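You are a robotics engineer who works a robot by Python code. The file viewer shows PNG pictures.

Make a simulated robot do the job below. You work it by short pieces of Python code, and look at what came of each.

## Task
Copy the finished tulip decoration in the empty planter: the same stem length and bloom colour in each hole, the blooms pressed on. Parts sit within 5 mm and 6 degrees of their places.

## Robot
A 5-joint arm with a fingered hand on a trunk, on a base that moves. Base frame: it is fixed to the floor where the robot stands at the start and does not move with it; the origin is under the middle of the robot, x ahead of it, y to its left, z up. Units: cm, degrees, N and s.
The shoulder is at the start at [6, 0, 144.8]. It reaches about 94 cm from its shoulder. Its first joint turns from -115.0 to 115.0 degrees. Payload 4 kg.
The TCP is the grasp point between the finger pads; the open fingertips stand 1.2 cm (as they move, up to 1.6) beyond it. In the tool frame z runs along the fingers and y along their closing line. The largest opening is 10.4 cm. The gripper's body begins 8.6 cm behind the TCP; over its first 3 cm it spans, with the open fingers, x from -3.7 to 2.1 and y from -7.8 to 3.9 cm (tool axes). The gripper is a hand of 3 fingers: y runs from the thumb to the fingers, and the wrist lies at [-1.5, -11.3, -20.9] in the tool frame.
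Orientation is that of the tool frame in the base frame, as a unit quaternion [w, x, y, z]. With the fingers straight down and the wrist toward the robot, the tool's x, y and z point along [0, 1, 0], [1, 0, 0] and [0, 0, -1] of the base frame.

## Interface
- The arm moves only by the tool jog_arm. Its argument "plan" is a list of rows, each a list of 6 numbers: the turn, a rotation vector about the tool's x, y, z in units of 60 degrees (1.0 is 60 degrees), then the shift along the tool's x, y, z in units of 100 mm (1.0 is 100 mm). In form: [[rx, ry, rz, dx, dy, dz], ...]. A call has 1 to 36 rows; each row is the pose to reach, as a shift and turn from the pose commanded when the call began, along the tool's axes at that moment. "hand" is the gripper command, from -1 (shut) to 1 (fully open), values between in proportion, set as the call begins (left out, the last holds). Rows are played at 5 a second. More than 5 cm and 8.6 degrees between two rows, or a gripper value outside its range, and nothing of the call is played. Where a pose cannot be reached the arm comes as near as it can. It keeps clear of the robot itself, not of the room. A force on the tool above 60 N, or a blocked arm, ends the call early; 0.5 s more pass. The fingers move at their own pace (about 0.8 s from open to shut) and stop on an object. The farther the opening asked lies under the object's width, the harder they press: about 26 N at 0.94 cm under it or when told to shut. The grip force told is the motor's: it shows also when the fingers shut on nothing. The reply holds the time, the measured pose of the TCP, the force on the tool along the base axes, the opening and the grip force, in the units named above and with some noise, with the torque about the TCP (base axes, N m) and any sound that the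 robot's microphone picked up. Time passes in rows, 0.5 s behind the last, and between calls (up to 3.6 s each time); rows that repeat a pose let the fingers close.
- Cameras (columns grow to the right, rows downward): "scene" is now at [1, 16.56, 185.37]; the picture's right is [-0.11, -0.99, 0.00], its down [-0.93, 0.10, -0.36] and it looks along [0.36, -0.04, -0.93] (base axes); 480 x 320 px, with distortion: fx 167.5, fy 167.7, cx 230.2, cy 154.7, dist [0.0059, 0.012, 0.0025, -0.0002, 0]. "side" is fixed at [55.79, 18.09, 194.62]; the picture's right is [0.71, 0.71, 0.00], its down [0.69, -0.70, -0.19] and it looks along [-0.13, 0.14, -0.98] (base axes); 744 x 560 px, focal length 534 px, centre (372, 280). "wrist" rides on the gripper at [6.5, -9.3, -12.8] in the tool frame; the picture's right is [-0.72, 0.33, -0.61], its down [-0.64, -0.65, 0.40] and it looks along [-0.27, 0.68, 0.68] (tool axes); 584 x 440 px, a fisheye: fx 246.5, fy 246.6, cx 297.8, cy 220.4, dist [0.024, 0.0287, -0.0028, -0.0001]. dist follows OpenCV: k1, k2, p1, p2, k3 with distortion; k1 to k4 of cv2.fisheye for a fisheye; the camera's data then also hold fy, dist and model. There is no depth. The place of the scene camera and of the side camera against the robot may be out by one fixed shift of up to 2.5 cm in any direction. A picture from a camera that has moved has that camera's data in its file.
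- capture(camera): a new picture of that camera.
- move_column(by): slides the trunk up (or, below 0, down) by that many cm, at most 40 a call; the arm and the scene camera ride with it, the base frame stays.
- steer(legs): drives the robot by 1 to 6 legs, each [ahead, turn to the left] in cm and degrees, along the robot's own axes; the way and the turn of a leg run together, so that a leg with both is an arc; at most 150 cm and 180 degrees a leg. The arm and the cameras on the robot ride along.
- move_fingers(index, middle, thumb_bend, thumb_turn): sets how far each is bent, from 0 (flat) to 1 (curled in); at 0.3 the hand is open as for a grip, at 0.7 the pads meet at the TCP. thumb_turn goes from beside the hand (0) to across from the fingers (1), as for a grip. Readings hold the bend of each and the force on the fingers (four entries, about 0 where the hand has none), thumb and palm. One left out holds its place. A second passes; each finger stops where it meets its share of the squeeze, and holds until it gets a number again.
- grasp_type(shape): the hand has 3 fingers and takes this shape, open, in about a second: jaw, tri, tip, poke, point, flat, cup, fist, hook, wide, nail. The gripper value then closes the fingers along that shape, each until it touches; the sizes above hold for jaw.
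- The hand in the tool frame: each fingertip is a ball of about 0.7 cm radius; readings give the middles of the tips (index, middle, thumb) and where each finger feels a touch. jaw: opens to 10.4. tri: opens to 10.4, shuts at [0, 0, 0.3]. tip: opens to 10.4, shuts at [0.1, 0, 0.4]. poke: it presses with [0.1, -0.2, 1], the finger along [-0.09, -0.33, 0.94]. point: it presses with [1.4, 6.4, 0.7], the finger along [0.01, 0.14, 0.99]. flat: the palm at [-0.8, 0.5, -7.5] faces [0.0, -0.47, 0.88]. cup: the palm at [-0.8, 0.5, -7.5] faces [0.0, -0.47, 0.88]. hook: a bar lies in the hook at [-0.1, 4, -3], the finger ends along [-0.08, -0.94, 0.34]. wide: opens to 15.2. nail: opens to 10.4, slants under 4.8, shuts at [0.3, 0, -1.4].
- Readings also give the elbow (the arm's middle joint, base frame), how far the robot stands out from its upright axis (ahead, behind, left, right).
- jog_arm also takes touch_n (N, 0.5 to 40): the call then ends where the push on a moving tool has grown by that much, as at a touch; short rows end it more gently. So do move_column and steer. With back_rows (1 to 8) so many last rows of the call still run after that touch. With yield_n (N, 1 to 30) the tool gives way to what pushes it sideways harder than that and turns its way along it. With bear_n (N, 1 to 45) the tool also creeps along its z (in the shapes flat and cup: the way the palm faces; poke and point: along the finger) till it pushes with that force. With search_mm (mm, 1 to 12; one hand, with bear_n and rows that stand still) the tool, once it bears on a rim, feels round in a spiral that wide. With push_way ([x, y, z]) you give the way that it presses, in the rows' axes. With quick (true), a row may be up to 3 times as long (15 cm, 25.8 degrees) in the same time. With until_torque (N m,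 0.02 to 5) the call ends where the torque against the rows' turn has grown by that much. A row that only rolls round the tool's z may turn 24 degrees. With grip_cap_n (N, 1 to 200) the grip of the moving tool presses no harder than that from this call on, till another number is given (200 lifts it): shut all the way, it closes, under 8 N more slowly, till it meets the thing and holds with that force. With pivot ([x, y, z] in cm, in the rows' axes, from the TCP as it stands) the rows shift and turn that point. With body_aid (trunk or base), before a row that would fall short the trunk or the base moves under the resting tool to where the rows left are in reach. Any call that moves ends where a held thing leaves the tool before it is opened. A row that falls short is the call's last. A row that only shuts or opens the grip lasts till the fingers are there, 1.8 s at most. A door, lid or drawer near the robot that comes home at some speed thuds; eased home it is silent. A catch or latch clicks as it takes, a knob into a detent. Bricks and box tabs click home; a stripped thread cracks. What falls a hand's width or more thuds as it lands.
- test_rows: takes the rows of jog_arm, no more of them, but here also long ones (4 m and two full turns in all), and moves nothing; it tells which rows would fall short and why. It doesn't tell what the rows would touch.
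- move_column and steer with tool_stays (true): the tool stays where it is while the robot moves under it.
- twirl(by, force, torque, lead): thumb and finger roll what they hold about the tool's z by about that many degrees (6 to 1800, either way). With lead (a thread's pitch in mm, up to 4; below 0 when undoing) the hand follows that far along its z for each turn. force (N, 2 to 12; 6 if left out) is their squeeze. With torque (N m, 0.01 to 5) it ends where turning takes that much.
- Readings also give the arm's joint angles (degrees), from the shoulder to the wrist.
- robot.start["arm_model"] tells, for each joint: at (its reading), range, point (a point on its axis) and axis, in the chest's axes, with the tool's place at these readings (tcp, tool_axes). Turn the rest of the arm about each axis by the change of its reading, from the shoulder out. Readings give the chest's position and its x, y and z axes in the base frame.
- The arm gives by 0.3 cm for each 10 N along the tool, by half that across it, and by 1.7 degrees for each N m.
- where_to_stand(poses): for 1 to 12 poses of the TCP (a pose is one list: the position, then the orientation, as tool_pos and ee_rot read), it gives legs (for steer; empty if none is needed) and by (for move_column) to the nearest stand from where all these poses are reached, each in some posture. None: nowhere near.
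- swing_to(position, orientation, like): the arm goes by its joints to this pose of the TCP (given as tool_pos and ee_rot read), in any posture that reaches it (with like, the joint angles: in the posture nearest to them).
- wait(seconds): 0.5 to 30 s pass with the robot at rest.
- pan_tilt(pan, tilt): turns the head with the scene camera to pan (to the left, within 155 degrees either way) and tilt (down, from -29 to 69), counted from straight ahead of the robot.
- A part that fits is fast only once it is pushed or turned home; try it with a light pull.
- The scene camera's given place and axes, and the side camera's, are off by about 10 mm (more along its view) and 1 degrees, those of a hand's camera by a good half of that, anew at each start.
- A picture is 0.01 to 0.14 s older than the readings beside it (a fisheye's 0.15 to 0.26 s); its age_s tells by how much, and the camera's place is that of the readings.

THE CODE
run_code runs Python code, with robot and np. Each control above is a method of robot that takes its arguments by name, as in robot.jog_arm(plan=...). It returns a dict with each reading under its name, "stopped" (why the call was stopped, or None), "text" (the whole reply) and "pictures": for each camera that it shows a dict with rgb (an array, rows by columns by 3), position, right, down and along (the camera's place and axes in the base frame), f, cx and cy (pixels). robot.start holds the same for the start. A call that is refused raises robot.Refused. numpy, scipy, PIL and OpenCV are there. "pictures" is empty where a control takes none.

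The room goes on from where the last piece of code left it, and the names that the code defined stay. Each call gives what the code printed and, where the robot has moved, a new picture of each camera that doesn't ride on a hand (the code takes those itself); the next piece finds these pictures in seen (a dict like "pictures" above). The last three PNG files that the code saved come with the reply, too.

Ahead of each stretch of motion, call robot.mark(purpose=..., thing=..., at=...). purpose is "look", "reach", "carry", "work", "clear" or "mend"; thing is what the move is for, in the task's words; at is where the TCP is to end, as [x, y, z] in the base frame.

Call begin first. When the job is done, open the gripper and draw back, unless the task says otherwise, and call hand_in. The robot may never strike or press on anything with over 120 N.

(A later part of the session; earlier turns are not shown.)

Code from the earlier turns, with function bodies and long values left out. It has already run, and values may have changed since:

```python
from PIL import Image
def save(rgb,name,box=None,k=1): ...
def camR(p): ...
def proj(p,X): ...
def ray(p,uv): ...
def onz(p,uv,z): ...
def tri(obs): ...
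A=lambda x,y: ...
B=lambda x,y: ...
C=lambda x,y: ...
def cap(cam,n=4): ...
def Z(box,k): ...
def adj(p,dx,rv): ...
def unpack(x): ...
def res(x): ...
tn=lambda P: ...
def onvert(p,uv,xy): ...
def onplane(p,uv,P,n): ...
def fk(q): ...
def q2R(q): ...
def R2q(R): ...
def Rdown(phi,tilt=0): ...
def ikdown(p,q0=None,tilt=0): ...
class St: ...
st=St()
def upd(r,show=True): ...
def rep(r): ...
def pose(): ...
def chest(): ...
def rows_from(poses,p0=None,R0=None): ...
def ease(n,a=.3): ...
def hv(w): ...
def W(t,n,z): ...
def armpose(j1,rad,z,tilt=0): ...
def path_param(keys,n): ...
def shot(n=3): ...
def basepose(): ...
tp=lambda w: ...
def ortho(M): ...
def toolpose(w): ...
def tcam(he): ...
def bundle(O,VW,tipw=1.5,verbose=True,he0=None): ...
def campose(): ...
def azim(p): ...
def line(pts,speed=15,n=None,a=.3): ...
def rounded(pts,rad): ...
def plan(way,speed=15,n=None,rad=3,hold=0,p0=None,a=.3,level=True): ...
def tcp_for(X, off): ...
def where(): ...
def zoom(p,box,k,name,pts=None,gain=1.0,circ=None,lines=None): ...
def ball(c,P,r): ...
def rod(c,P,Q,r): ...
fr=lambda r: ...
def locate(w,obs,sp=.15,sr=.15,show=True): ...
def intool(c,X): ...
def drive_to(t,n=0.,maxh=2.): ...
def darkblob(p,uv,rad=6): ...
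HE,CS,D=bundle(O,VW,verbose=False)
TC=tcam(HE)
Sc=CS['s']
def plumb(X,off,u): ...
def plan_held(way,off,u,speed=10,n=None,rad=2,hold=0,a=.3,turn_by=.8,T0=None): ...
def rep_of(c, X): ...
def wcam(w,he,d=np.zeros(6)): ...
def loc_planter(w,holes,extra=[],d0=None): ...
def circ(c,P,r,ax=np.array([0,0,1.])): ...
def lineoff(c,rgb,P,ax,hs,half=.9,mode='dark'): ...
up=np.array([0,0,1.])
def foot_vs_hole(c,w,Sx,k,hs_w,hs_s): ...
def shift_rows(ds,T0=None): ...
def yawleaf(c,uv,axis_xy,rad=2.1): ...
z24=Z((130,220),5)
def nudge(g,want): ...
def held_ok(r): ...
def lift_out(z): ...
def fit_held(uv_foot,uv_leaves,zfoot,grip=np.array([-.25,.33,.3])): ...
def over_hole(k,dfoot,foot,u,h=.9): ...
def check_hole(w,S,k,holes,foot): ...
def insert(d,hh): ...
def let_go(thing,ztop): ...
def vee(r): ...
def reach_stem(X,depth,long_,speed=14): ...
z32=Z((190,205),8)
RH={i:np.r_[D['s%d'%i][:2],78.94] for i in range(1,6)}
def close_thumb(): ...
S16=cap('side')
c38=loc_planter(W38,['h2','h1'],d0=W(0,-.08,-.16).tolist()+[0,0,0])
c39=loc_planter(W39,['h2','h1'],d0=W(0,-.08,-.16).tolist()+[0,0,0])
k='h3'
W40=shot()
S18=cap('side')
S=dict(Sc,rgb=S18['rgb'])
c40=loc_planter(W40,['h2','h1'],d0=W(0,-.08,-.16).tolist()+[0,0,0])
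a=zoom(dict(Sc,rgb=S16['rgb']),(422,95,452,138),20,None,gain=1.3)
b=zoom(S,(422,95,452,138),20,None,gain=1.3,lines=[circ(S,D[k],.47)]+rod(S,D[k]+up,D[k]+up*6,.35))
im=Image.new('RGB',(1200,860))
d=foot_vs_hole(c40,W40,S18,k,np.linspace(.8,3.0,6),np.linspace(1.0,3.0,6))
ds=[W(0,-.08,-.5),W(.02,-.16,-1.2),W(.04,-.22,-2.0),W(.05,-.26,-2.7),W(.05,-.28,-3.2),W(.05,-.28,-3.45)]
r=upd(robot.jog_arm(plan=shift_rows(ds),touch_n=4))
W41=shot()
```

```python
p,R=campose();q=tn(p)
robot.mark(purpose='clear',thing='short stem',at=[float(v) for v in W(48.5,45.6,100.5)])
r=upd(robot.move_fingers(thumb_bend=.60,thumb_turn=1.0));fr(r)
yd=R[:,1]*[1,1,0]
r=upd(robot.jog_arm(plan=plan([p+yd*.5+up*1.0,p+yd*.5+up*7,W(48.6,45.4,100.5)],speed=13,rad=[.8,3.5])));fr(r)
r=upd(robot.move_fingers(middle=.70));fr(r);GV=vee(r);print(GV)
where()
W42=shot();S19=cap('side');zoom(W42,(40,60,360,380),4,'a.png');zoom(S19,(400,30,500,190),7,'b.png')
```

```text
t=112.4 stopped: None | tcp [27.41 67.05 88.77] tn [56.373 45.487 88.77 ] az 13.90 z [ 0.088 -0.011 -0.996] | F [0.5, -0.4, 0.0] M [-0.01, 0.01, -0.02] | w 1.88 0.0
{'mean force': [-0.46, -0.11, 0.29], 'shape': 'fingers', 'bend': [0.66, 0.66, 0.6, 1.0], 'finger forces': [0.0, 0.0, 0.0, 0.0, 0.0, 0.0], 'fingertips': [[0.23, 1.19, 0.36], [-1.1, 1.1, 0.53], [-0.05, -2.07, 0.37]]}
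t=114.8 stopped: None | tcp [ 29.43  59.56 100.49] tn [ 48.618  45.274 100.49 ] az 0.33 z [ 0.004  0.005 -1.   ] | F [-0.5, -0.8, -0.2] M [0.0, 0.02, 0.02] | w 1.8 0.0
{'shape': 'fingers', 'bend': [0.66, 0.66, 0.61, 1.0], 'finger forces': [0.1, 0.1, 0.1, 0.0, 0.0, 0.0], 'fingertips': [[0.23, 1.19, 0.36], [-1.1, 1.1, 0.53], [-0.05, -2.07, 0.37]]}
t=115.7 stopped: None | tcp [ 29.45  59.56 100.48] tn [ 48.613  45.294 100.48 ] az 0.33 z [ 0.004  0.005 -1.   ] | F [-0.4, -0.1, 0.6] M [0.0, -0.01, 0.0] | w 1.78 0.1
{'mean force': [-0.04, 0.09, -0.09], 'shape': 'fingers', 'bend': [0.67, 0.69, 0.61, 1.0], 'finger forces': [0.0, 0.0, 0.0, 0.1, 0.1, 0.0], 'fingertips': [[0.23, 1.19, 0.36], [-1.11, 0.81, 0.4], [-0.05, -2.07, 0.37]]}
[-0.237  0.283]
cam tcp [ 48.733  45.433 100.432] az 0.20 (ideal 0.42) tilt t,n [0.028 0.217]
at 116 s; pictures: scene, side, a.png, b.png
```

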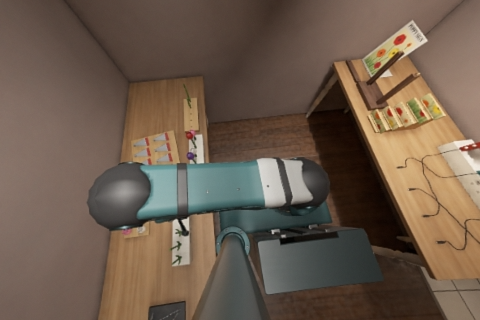

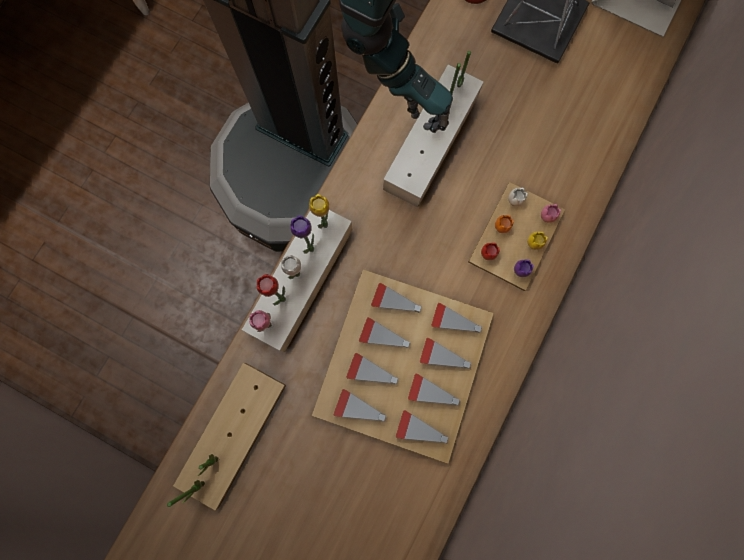

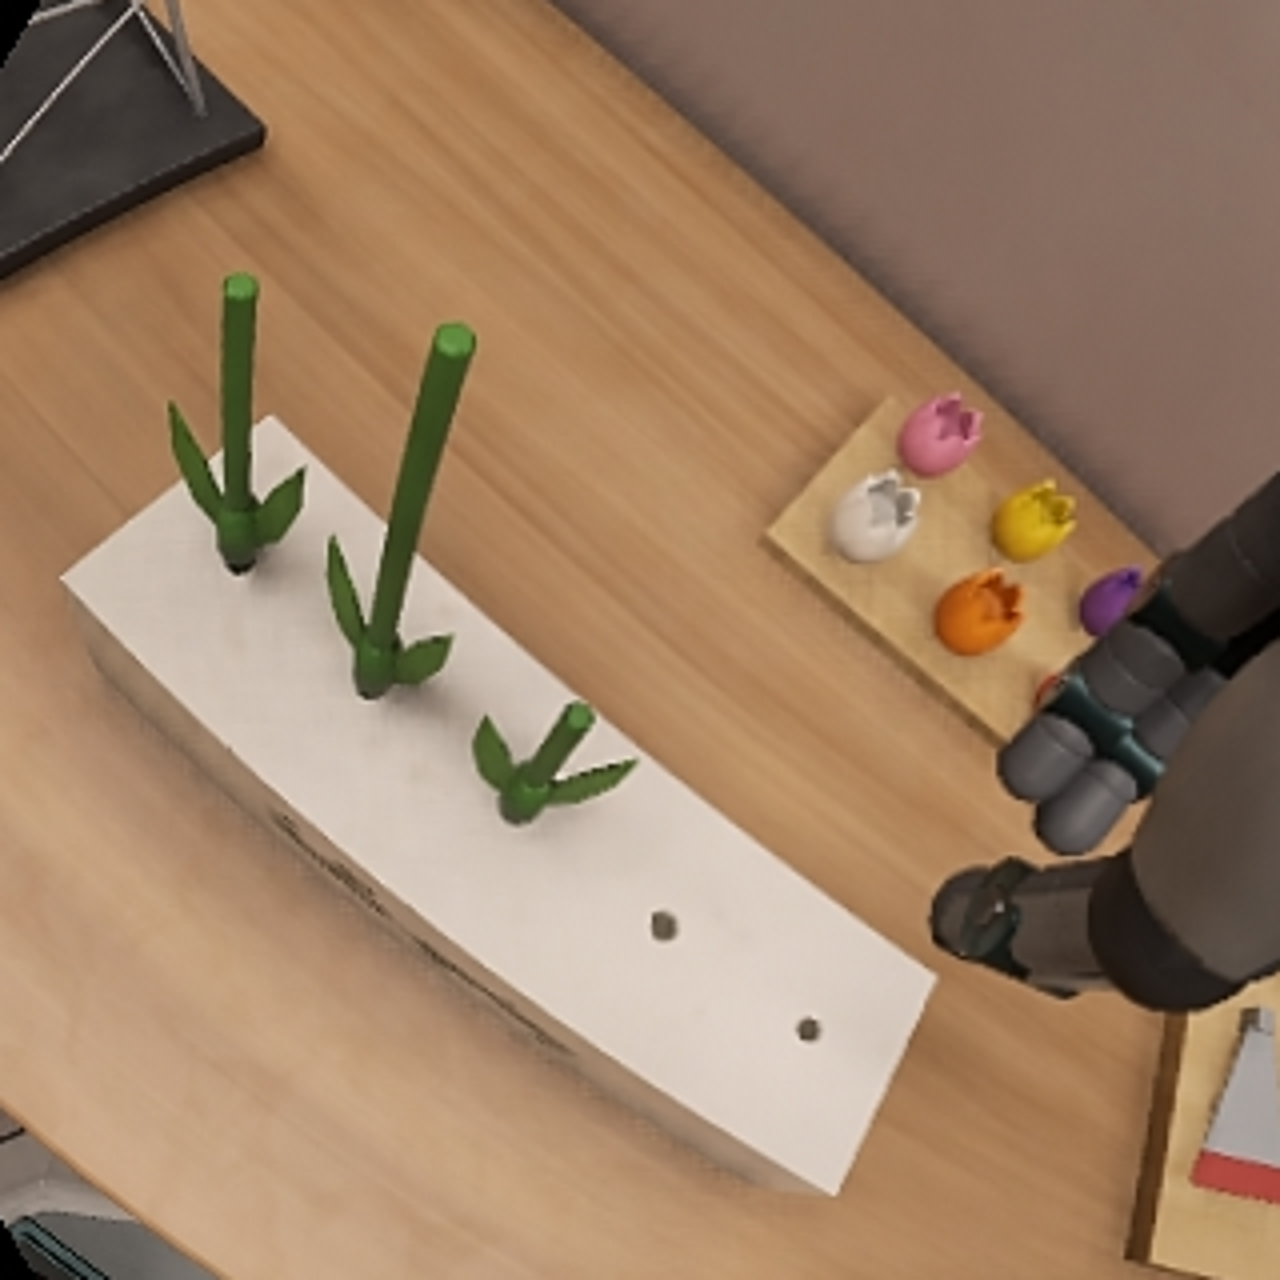

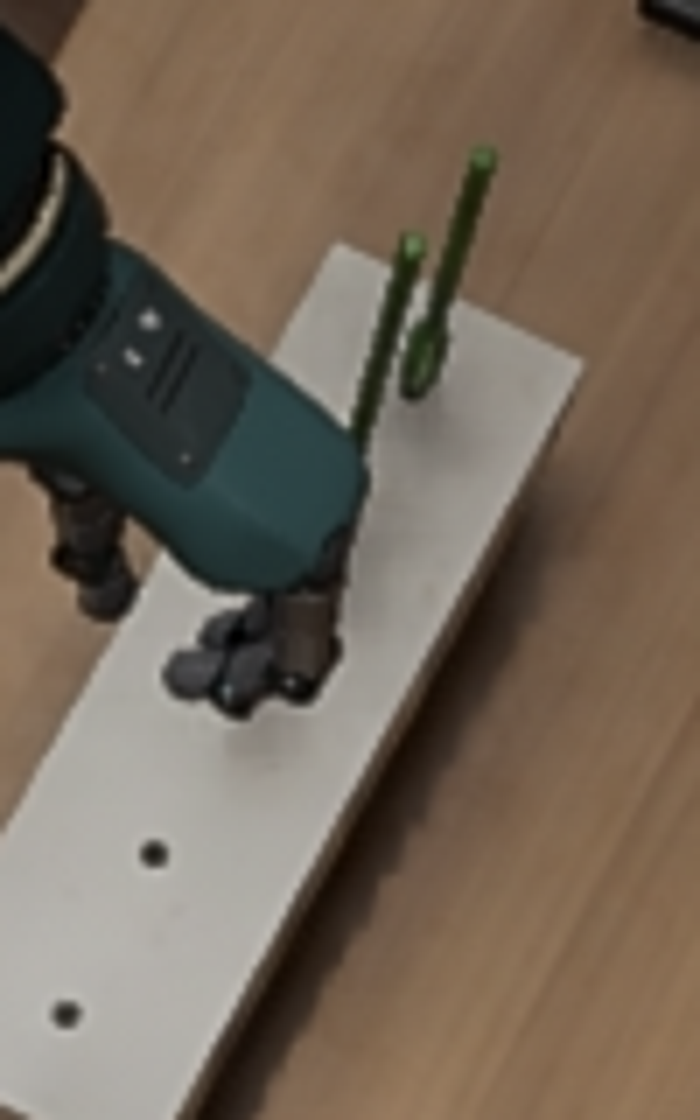

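```python
robot.mark(purpose='reach',thing='long stem',at=[float(v) for v in W(-32.6,38.1,93.4)])
r=drive_to(-21.7);fr(r)
where()
W43=shot();zoom(W43,(130,220,380,440),5,'c.png')
```

```text
t=120.1 stopped: None | tcp [ 50.46 -12.   100.56] tn [-25.967  44.899 100.56 ] az -0.24 z [ 0.001  0.002 -1.   ] | F [0.5, -0.5, 0.3] M [-0.02, 0.02, -0.02] | w 1.78 0.1
leg 74.59890788313268 0.0 base [-21.69  -0.3   -0.51] [5.76, -20.47, -73.7]
{'shape': 'fingers', 'bend': [0.67, 0.69, 0.61, 1.0], 'finger forces': [0.0, 0.1, 0.1, 0.0, 0.0, 0.1], 'fingertips': [[0.23, 1.19, 0.36], [-1.11, 0.81, 0.4], [-0.05, -2.07, 0.37]]}
cam tcp [-26.015  44.954 100.405] az -0.19 (ideal 0.23) tilt t,n [0.146 0.26 ]
at 120 s; pictures: scene, side, c.png
```

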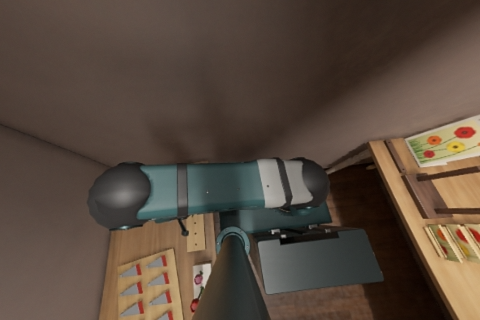

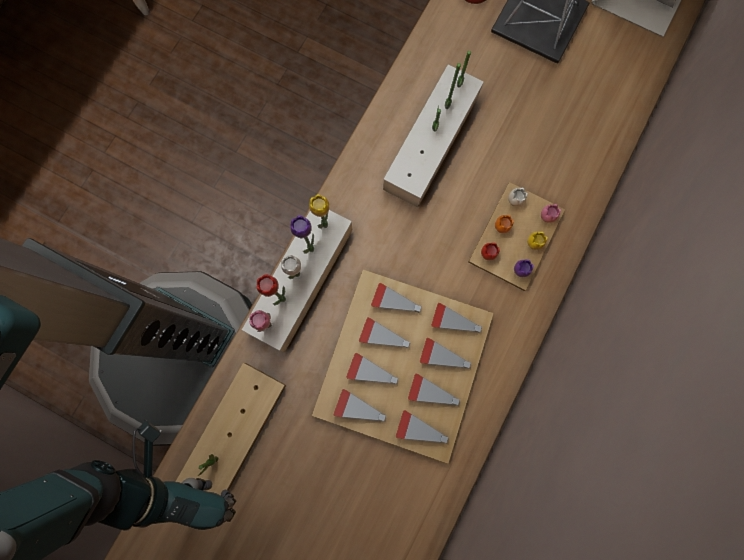

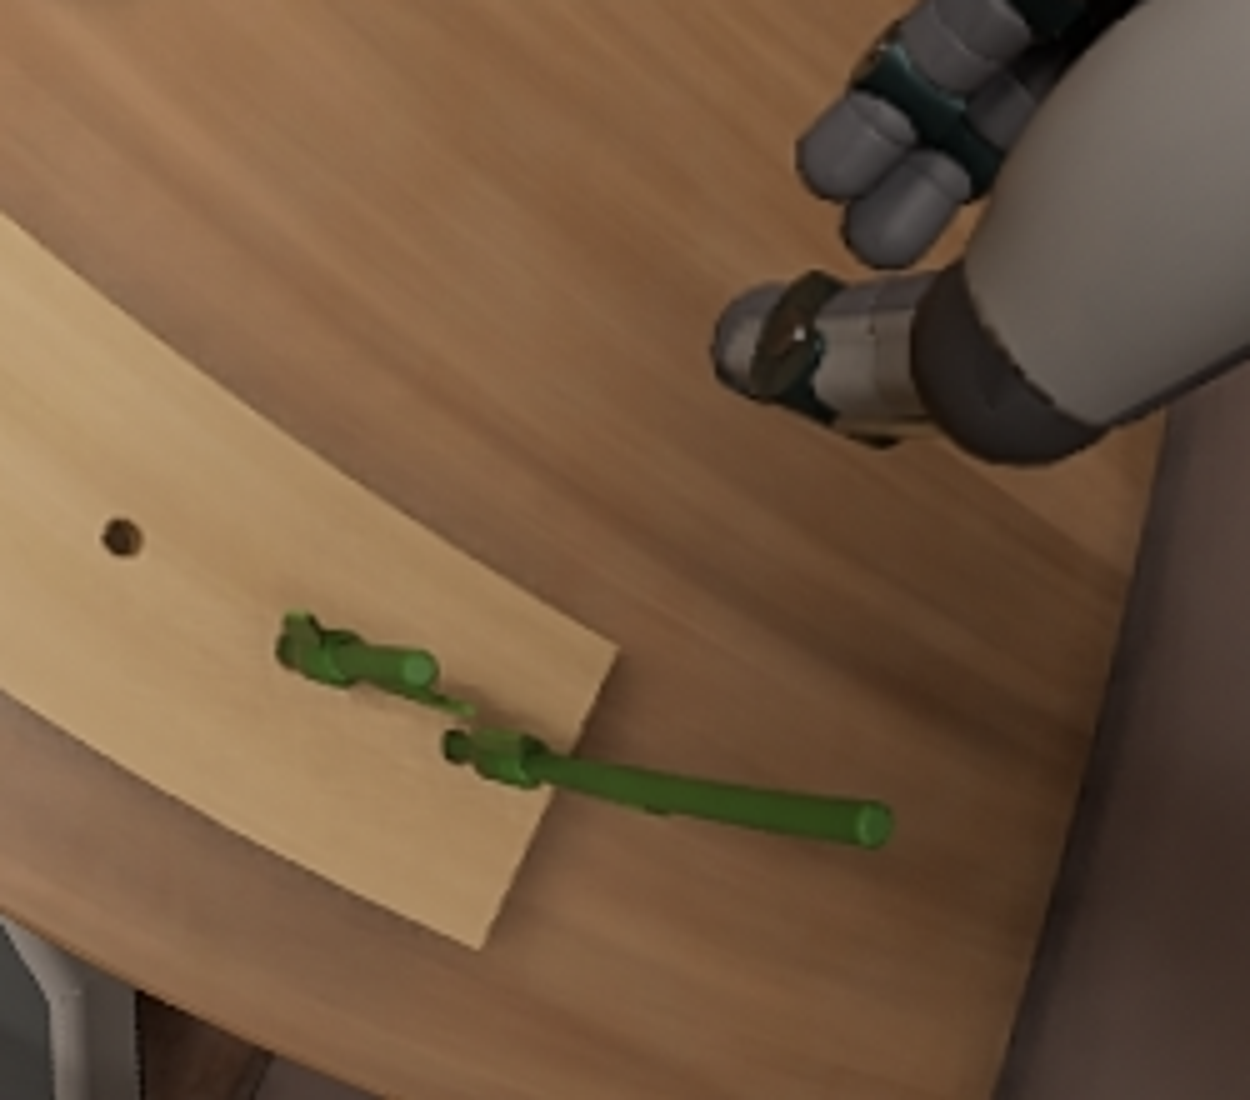

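```python
c43=locate(W43,[(D['s5'],z24(875,824)),(D['s4'],z24(419,668)),(D['rFR'],z24(481,950)),(D['rBR'],z24(623,651)),(RH[3],z24(122,537))],sp=.3,sr=.2)
def reach_stem(X,depth,long_,speed=14):
    p,R=campose();g=[GV[0]+.04,GV[1]-.08]
    a=tcp_for(X,[g[0],g[1]-.6,2.2]);b=tcp_for(X,[g[0],g[1]-.6,-depth+.7]);e=tcp_for(X,[*g,-depth])
    a[2]=max(a[2],min(p[2],a[2]+1.0)) if long_ else a[2]+2.5
    r=upd(robot.jog_arm(plan=plan([a,b,e],speed=speed,rad=[1.6 if long_ else 3,.6],a=.35,hold=1)));fr(r)
    w=shot()
    zoom(w,(190,205,360,335),8,'a.png',gain=1.3,lines=[ball(TC,t,.65) for t in w['tips']]+rod(TC,[*g,-depth],[*g,X[2]-depth-79],.35),pts=proj(TC,[[*g,-depth]]))
    return w
W44=reach_stem(D['s5']+W(.1,-.17,0),3.2,True)
```

```text
shift [-0.061  0.222 -0.091] rot [0.01  0.092 0.164] res [[0.1, -0.1], [-0.1, 0.1], [-0.1, 0.2], [-0.2, -0.4], [0.2, 0.2]]
t=122.2 stopped: None | tcp [ 45.72 -20.39  93.69] tn [-32.645  37.952  93.69 ] az -9.29 z [-0.001 -0.004 -1.   ] | F [0.3, -0.2, 0.6] M [0.03, 0.0, 0.03] | w 1.78 0.0
{'shape': 'fingers', 'bend': [0.67, 0.69, 0.61, 1.0], 'finger forces': [0.0, 0.0, 0.1, 0.0, 0.0, 0.0], 'fingertips': [[0.23, 1.19, 0.36], [-1.11, 0.81, 0.4], [-0.05, -2.07, 0.37]]}
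at 122 s; pictures: scene, side, a.png
```

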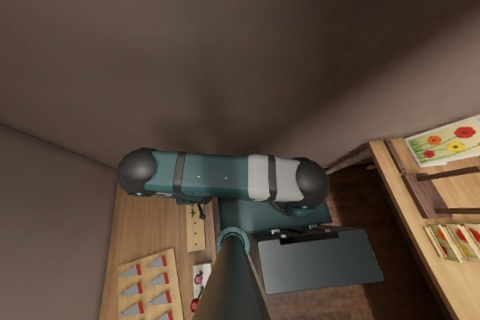

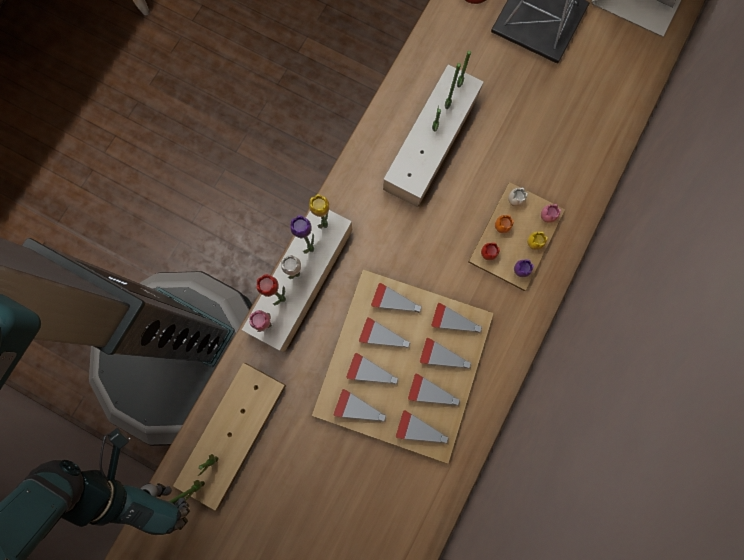

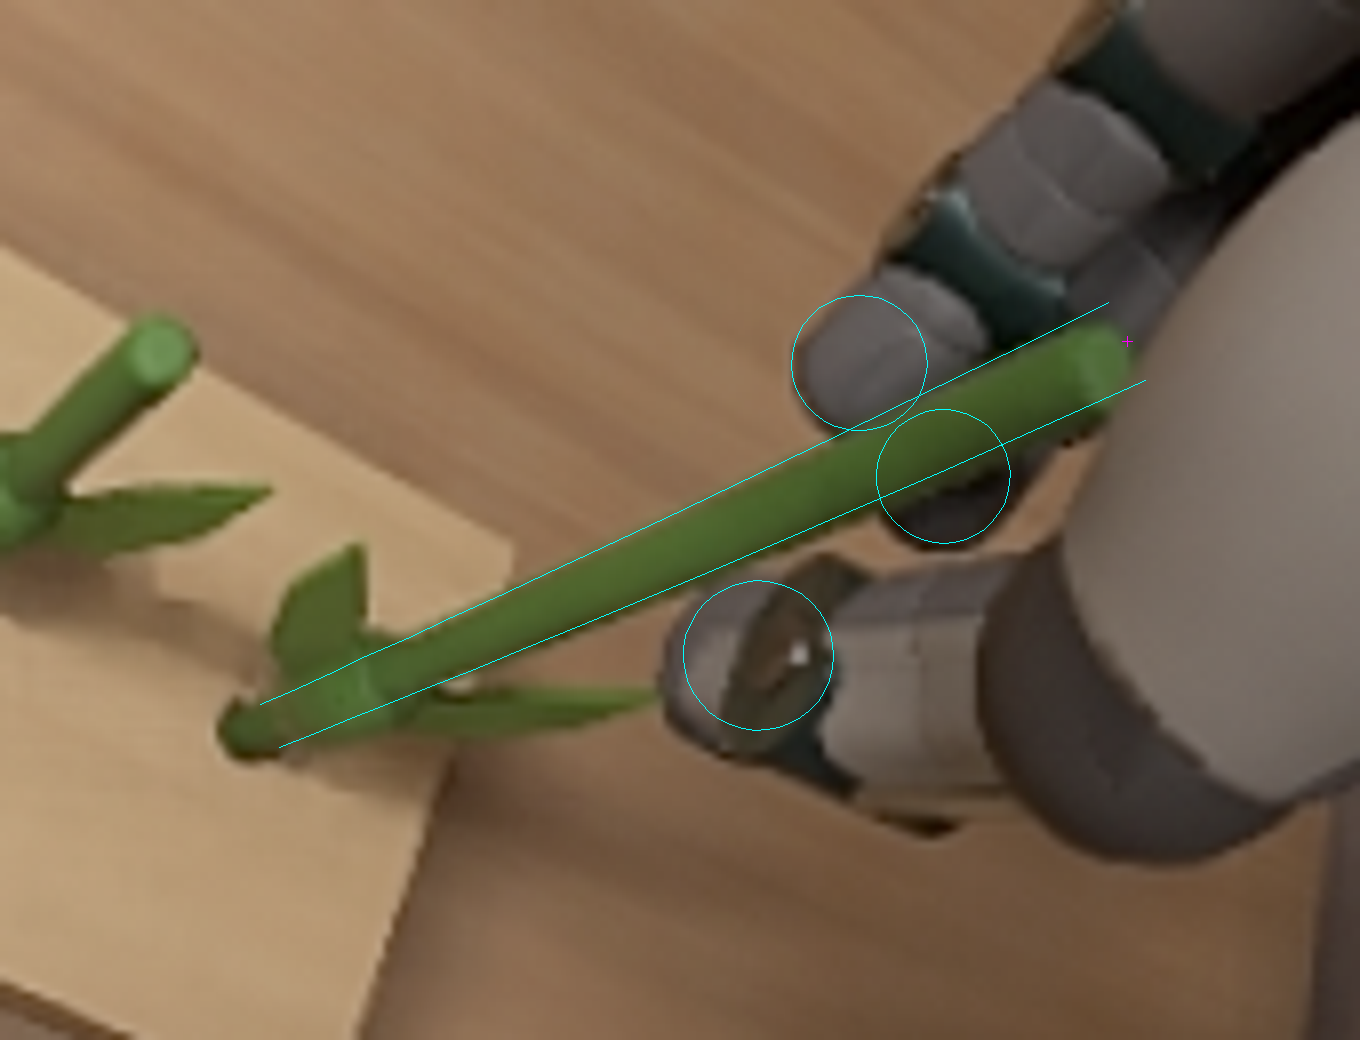

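```python
c44=locate(W44,[(D['s5'],z32(1104,368)),(D['s4'],z32(162,352)),(D['rBR'],z32(516,543)),(RH[5],z32(249,731))],sp=.2,sr=.15)
g=intool(c44,D['s5']-up*3.5);print(g)
want=np.array([GV[0]+.04,GV[1]-.08])
if np.linalg.norm(g[:2]-want)>.12: r=nudge(g,want)
def close_thumb():
    num=.70+(GV[1]-.2)/13+.002
    r=upd(robot.move_fingers(thumb_bend=float(num),thumb_turn=1.0));print(num)
    r=upd(robot.wait(seconds=.8));fr(r);return r
r=close_thumb()
W45=shot();zoom(W45,(190,205,360,335),8,'a.png',gain=1.3,lines=rod(TC,[*GV,-3],[*GV,14.7],.35))
```

```text
shift [-0.177  0.435  0.254] rot [-0.235 -0.    -0.236] res [[-0.1, 0.0], [-0.1, -0.4], [0.3, 0.6], [0.1, -0.1]]
[-0.193  0.042  0.549]
t=122.8 stopped: None | tcp [ 45.57 -20.35  93.75] tn [-32.564  37.82   93.75 ] az -9.29 z [-0.001 -0.004 -1.   ] | F [0.0, -0.2, 0.9] M [-0.01, -0.02, -0.01] | w 1.78 0.0
t=123.9 stopped: None | tcp [ 45.58 -20.35  93.75] tn [-32.567  37.83   93.75 ] az -9.29 z [-0.001 -0.004 -1.   ] | F [0.3, 0.1, 0.2] M [0.0, 0.03, 0.0] | w 0.64 0.1
0.7083861754578663
t=124.8 stopped: None | tcp [ 45.58 -20.35  93.74] tn [-32.567  37.83   93.74 ] az -9.29 z [-0.001 -0.004 -1.   ] | F [-0.2, -0.3, 0.1] M [-0.01, 0.01, -0.02] | w 0.48 1.8
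{'mean force': [-0.01, -0.08, 0.0], 'shape': 'fingers', 'bend': [0.65, 0.69, 0.71, 1.0], 'finger forces': [1.7, 0.7, 0.0, 0.1, 1.6, 0.0], 'fingertips': [[0.23, 1.33, 0.33], [-1.11, 0.81, 0.4], [-0.04, -0.6, 0.18]], 'touch': [[-0.15, 0.87, 0.34], [-0.45, 0.79, 0.33], [0.01, 0.02, 0.15]]}
at 125 s; pictures: scene, side, a.png
```

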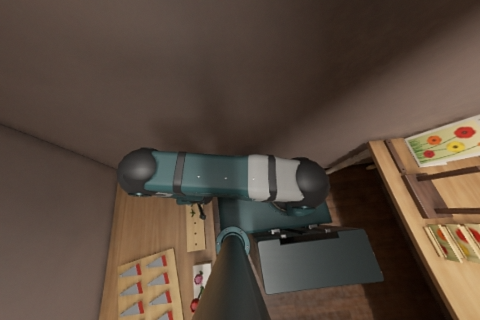

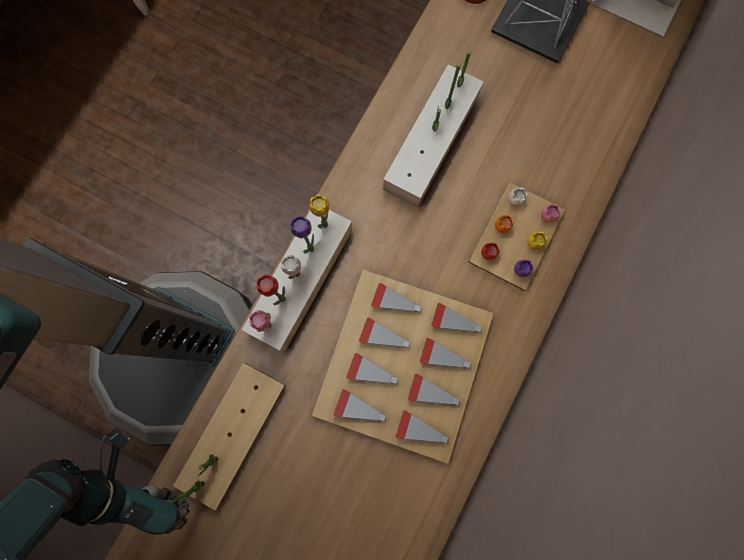

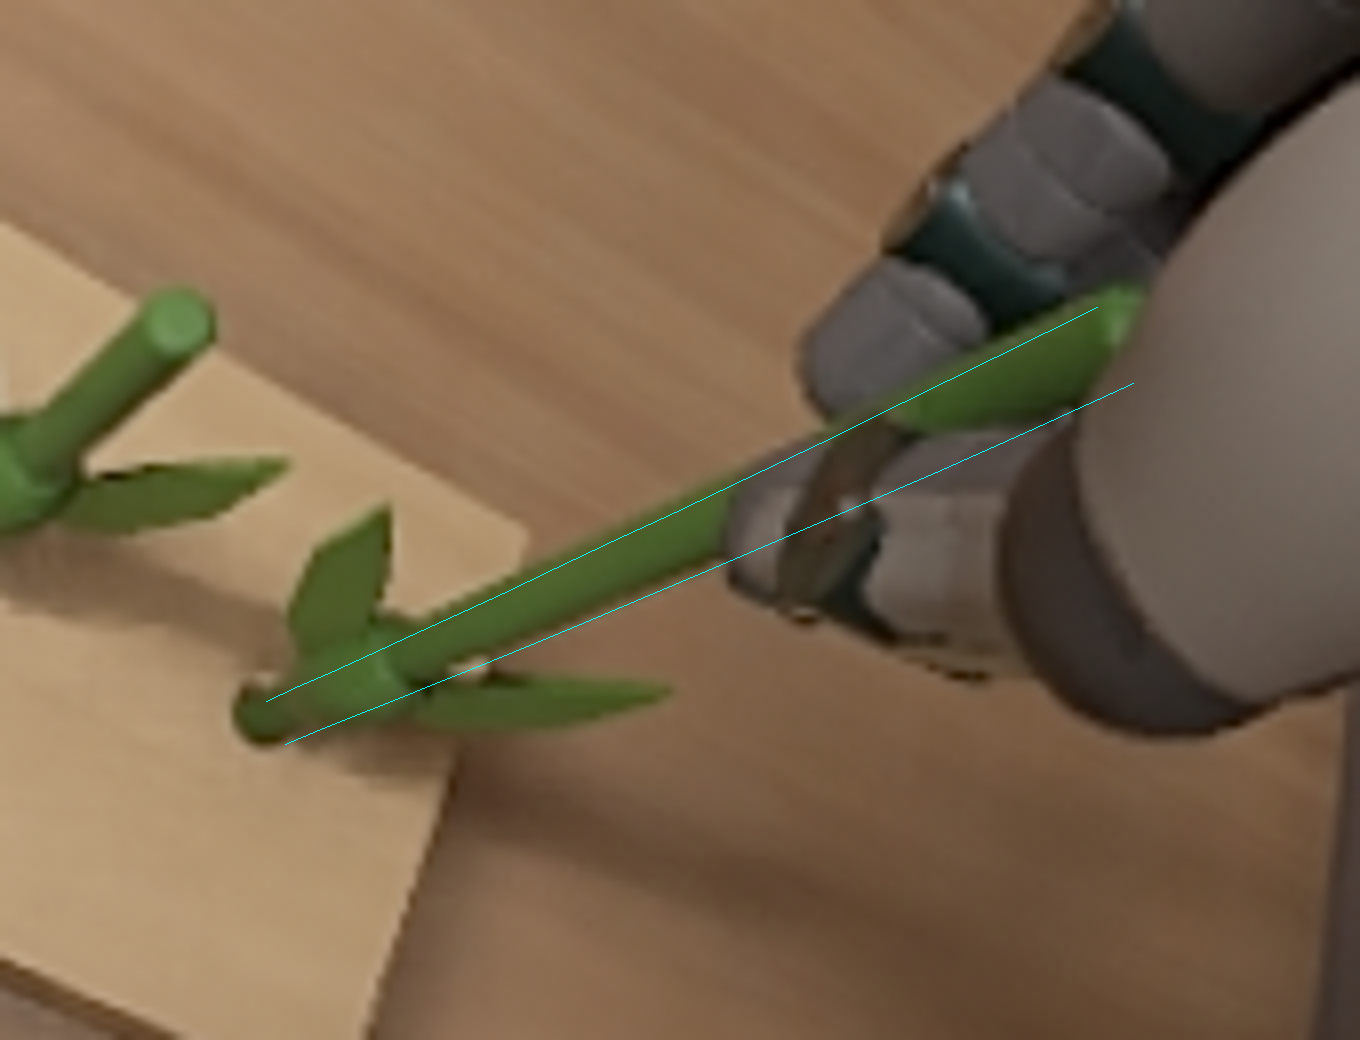

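```python
def lift_out(z):
    p,R=campose();q=tn(p);az=azim(p)-np.radians(16.665);y=R[:,1]*[1,1,0]
    r=upd(robot.jog_arm(plan=plan([p-y*.08+up*2.0,p-y*.08+up*5.5,W(q[0]+(45.3-q[1])*np.tan(az),45.3,z)],speed=12,rad=[1,3],a=.4)));fr(r);return r
robot.mark(purpose='carry',thing='long stem',at=[float(v) for v in W(50.3,45.3,96.3)])
r=lift_out(104.3)
if held_ok(r):
    p,R=campose();r=drive_to(basepose()[0]+50.2-tn(p)[0]+.1);fr(r)
    where()
    W46=shot();zoom(W46,(120,190,360,400),6,'a.png')
    S20=cap('side');zoom(S20,(370,70,490,210),8,'b.png')
```

```text
t=126.0 stopped: stopped in row 4: the held thing left the tool; the commanded pose is now the measured one | tcp [ 45.57 -20.29  95.22] tn [-32.506  37.837  95.22 ] az -9.93 z [-0.003 -0.    -1.   ] | F [-0.1, 0.2, 0.0] M [-0.02, 0.01, 0.01] | w 0.67 0.2
{'shape': 'fingers', 'bend': [0.66, 0.7, 0.69, 1.0], 'finger forces': [0.4, 0.0, 0.0, 0.1, 0.3, 0.1], 'fingertips': [[0.23, 1.33, 0.33], [-1.11, 0.81, 0.4], [0.02, -0.93, 0.23]], 'touch': [[-0.15, 1.02, 0.17], None, None]}
at 126 s; pictures: scene, side
```

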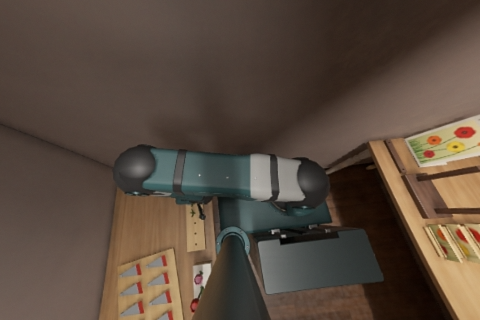

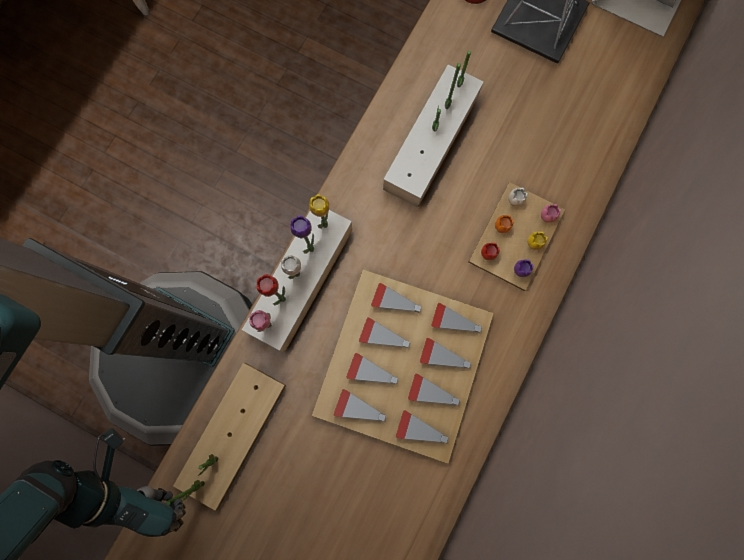

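```python
print(r['text'])
W46=shot();zoom(W46,(190,205,360,335),8,'a.png',gain=1.3,lines=rod(TC,[*GV,-3],[*GV,14.7],.35)+[ball(TC,t,.65) for t in W46['tips']])
```

```text
clock: 126.0
tool_pos: [45.57, -20.29, 95.22]
ee_rot: [-0.001, 0.664, 0.747, -0.001]
ft_force: [-0.1, 0.2, 0.0]
moment: [-0.02, 0.01, 0.01]
grip_width: 0.67
grip_force: 0.2
shape: fingers
bend: [0.66, 0.7, 0.69, 1.0]
finger forces: [0.4, 0.0, 0.0, 0.1, 0.3, 0.1]
fingertips: [[0.23, 1.33, 0.33], [-1.11, 0.81, 0.4], [0.02, -0.93, 0.23]]
touch: [[-0.15, 1.02, 0.17], -, -]
joint angles: [-80.7, 72.7, 0.0, 123.7, 0.0, -53.3, 0.2]
elbow: [40.58, -22.52, 151.57]
joints allow a turn about the tool's z of: [0.0, 0.0]
trunk travel left (down, up): [-96.1, 2.9]
robot x, y, heading: [5.76, -20.47, -73.7]
stands out: [28.6, 28.6, 42.9, 32.6]
chest position: [5.86, -20.74, 144.75]
chest axes: [[0.2783, -0.9605, -0.0001], [0.9605, 0.2783, -0.0007], [0.0007, 0.0001, 1.0]]
head pan, tilt: [-6.2, 68.8]
stopped in row 4: the held thing left the tool; the commanded pose is now the measured one
at 126 s; pictures: a.png
```

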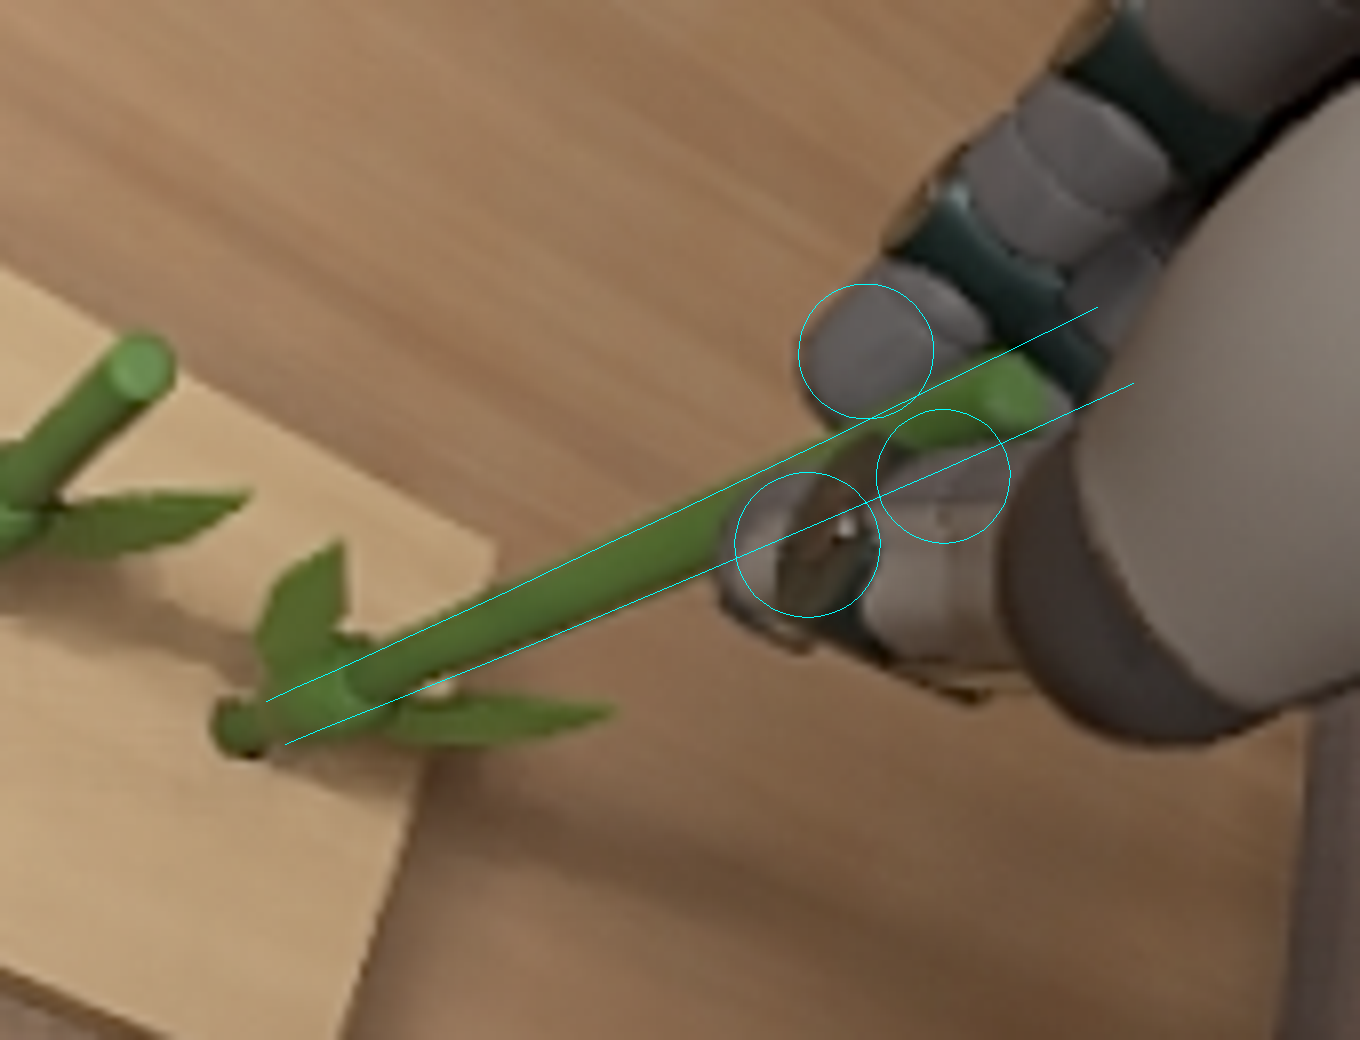

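```python
import inspect
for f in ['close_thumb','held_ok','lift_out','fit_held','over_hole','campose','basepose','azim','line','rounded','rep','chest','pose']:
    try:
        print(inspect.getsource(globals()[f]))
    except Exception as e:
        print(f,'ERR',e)
w=shot()
zoom(w,(190,205,360,335),7,'a.png',gain=1.3,lines=[ball(TC,t,.65) for t in w['tips']])
Image.fromarray(w['rgb']).save('b.png')
S=cap('side');Image.fromarray(S['rgb']).save('c.png')
print(st.r['text'])
```

```text
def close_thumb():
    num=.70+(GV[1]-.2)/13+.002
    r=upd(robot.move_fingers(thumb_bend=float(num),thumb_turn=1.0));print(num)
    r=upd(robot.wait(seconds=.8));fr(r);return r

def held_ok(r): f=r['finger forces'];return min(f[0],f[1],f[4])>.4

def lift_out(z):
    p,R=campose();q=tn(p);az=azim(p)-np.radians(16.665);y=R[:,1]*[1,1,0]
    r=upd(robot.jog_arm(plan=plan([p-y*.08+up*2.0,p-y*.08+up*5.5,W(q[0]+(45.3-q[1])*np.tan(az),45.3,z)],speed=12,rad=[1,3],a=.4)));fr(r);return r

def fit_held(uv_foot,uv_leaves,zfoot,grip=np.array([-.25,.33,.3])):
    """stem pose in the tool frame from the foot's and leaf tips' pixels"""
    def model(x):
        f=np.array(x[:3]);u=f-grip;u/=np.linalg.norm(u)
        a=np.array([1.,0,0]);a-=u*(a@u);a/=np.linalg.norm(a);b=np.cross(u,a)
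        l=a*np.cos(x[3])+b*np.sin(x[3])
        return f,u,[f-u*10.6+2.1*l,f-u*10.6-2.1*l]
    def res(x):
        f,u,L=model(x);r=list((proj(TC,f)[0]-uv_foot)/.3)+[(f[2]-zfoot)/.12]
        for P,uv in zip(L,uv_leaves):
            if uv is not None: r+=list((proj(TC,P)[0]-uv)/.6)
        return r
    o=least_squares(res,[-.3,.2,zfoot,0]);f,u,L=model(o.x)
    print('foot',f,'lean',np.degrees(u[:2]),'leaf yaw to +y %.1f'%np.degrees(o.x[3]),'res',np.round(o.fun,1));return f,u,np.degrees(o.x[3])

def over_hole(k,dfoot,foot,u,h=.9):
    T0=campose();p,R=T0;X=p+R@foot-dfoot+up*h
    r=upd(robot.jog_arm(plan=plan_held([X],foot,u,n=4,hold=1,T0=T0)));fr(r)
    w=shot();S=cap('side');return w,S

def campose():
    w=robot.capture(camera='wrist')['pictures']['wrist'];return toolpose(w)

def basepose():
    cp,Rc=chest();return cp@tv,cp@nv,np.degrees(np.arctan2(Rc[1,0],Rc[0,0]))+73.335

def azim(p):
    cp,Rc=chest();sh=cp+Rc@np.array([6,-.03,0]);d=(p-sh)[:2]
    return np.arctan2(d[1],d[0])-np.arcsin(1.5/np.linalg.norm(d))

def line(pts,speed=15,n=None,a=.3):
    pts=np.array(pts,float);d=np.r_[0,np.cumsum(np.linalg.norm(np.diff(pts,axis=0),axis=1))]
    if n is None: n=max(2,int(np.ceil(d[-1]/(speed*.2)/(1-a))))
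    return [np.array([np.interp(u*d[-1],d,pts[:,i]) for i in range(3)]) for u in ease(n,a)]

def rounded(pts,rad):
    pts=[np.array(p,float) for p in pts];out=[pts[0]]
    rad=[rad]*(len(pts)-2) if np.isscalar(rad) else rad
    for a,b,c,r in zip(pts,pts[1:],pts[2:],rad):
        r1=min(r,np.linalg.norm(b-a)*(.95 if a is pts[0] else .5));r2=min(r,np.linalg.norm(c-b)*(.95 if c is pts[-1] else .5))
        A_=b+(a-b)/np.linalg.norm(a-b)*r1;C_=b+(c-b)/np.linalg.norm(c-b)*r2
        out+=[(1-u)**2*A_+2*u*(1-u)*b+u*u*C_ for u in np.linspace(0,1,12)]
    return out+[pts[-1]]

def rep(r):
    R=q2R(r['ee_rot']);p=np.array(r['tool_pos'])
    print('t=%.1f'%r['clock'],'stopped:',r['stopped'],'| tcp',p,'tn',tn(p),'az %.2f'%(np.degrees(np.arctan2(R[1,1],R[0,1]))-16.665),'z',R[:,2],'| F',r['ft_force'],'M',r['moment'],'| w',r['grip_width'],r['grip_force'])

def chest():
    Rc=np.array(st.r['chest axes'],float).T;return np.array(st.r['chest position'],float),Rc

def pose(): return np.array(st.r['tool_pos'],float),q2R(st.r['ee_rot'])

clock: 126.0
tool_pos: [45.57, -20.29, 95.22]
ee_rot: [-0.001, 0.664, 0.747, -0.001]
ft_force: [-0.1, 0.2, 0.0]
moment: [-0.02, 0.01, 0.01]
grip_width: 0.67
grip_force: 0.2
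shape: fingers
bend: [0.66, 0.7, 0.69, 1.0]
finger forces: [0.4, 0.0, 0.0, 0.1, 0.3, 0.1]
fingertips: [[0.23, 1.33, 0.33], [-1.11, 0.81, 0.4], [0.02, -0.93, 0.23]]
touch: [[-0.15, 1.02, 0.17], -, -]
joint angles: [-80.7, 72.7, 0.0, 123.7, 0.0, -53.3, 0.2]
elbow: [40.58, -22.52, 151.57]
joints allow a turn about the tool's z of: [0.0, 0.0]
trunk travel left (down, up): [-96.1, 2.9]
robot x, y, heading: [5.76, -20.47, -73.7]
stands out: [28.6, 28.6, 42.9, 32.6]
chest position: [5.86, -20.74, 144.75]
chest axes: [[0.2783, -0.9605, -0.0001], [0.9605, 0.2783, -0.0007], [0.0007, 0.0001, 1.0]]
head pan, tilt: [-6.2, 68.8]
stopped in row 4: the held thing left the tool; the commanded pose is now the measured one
at 126 s; pictures: a.png, b.png, c.png
```

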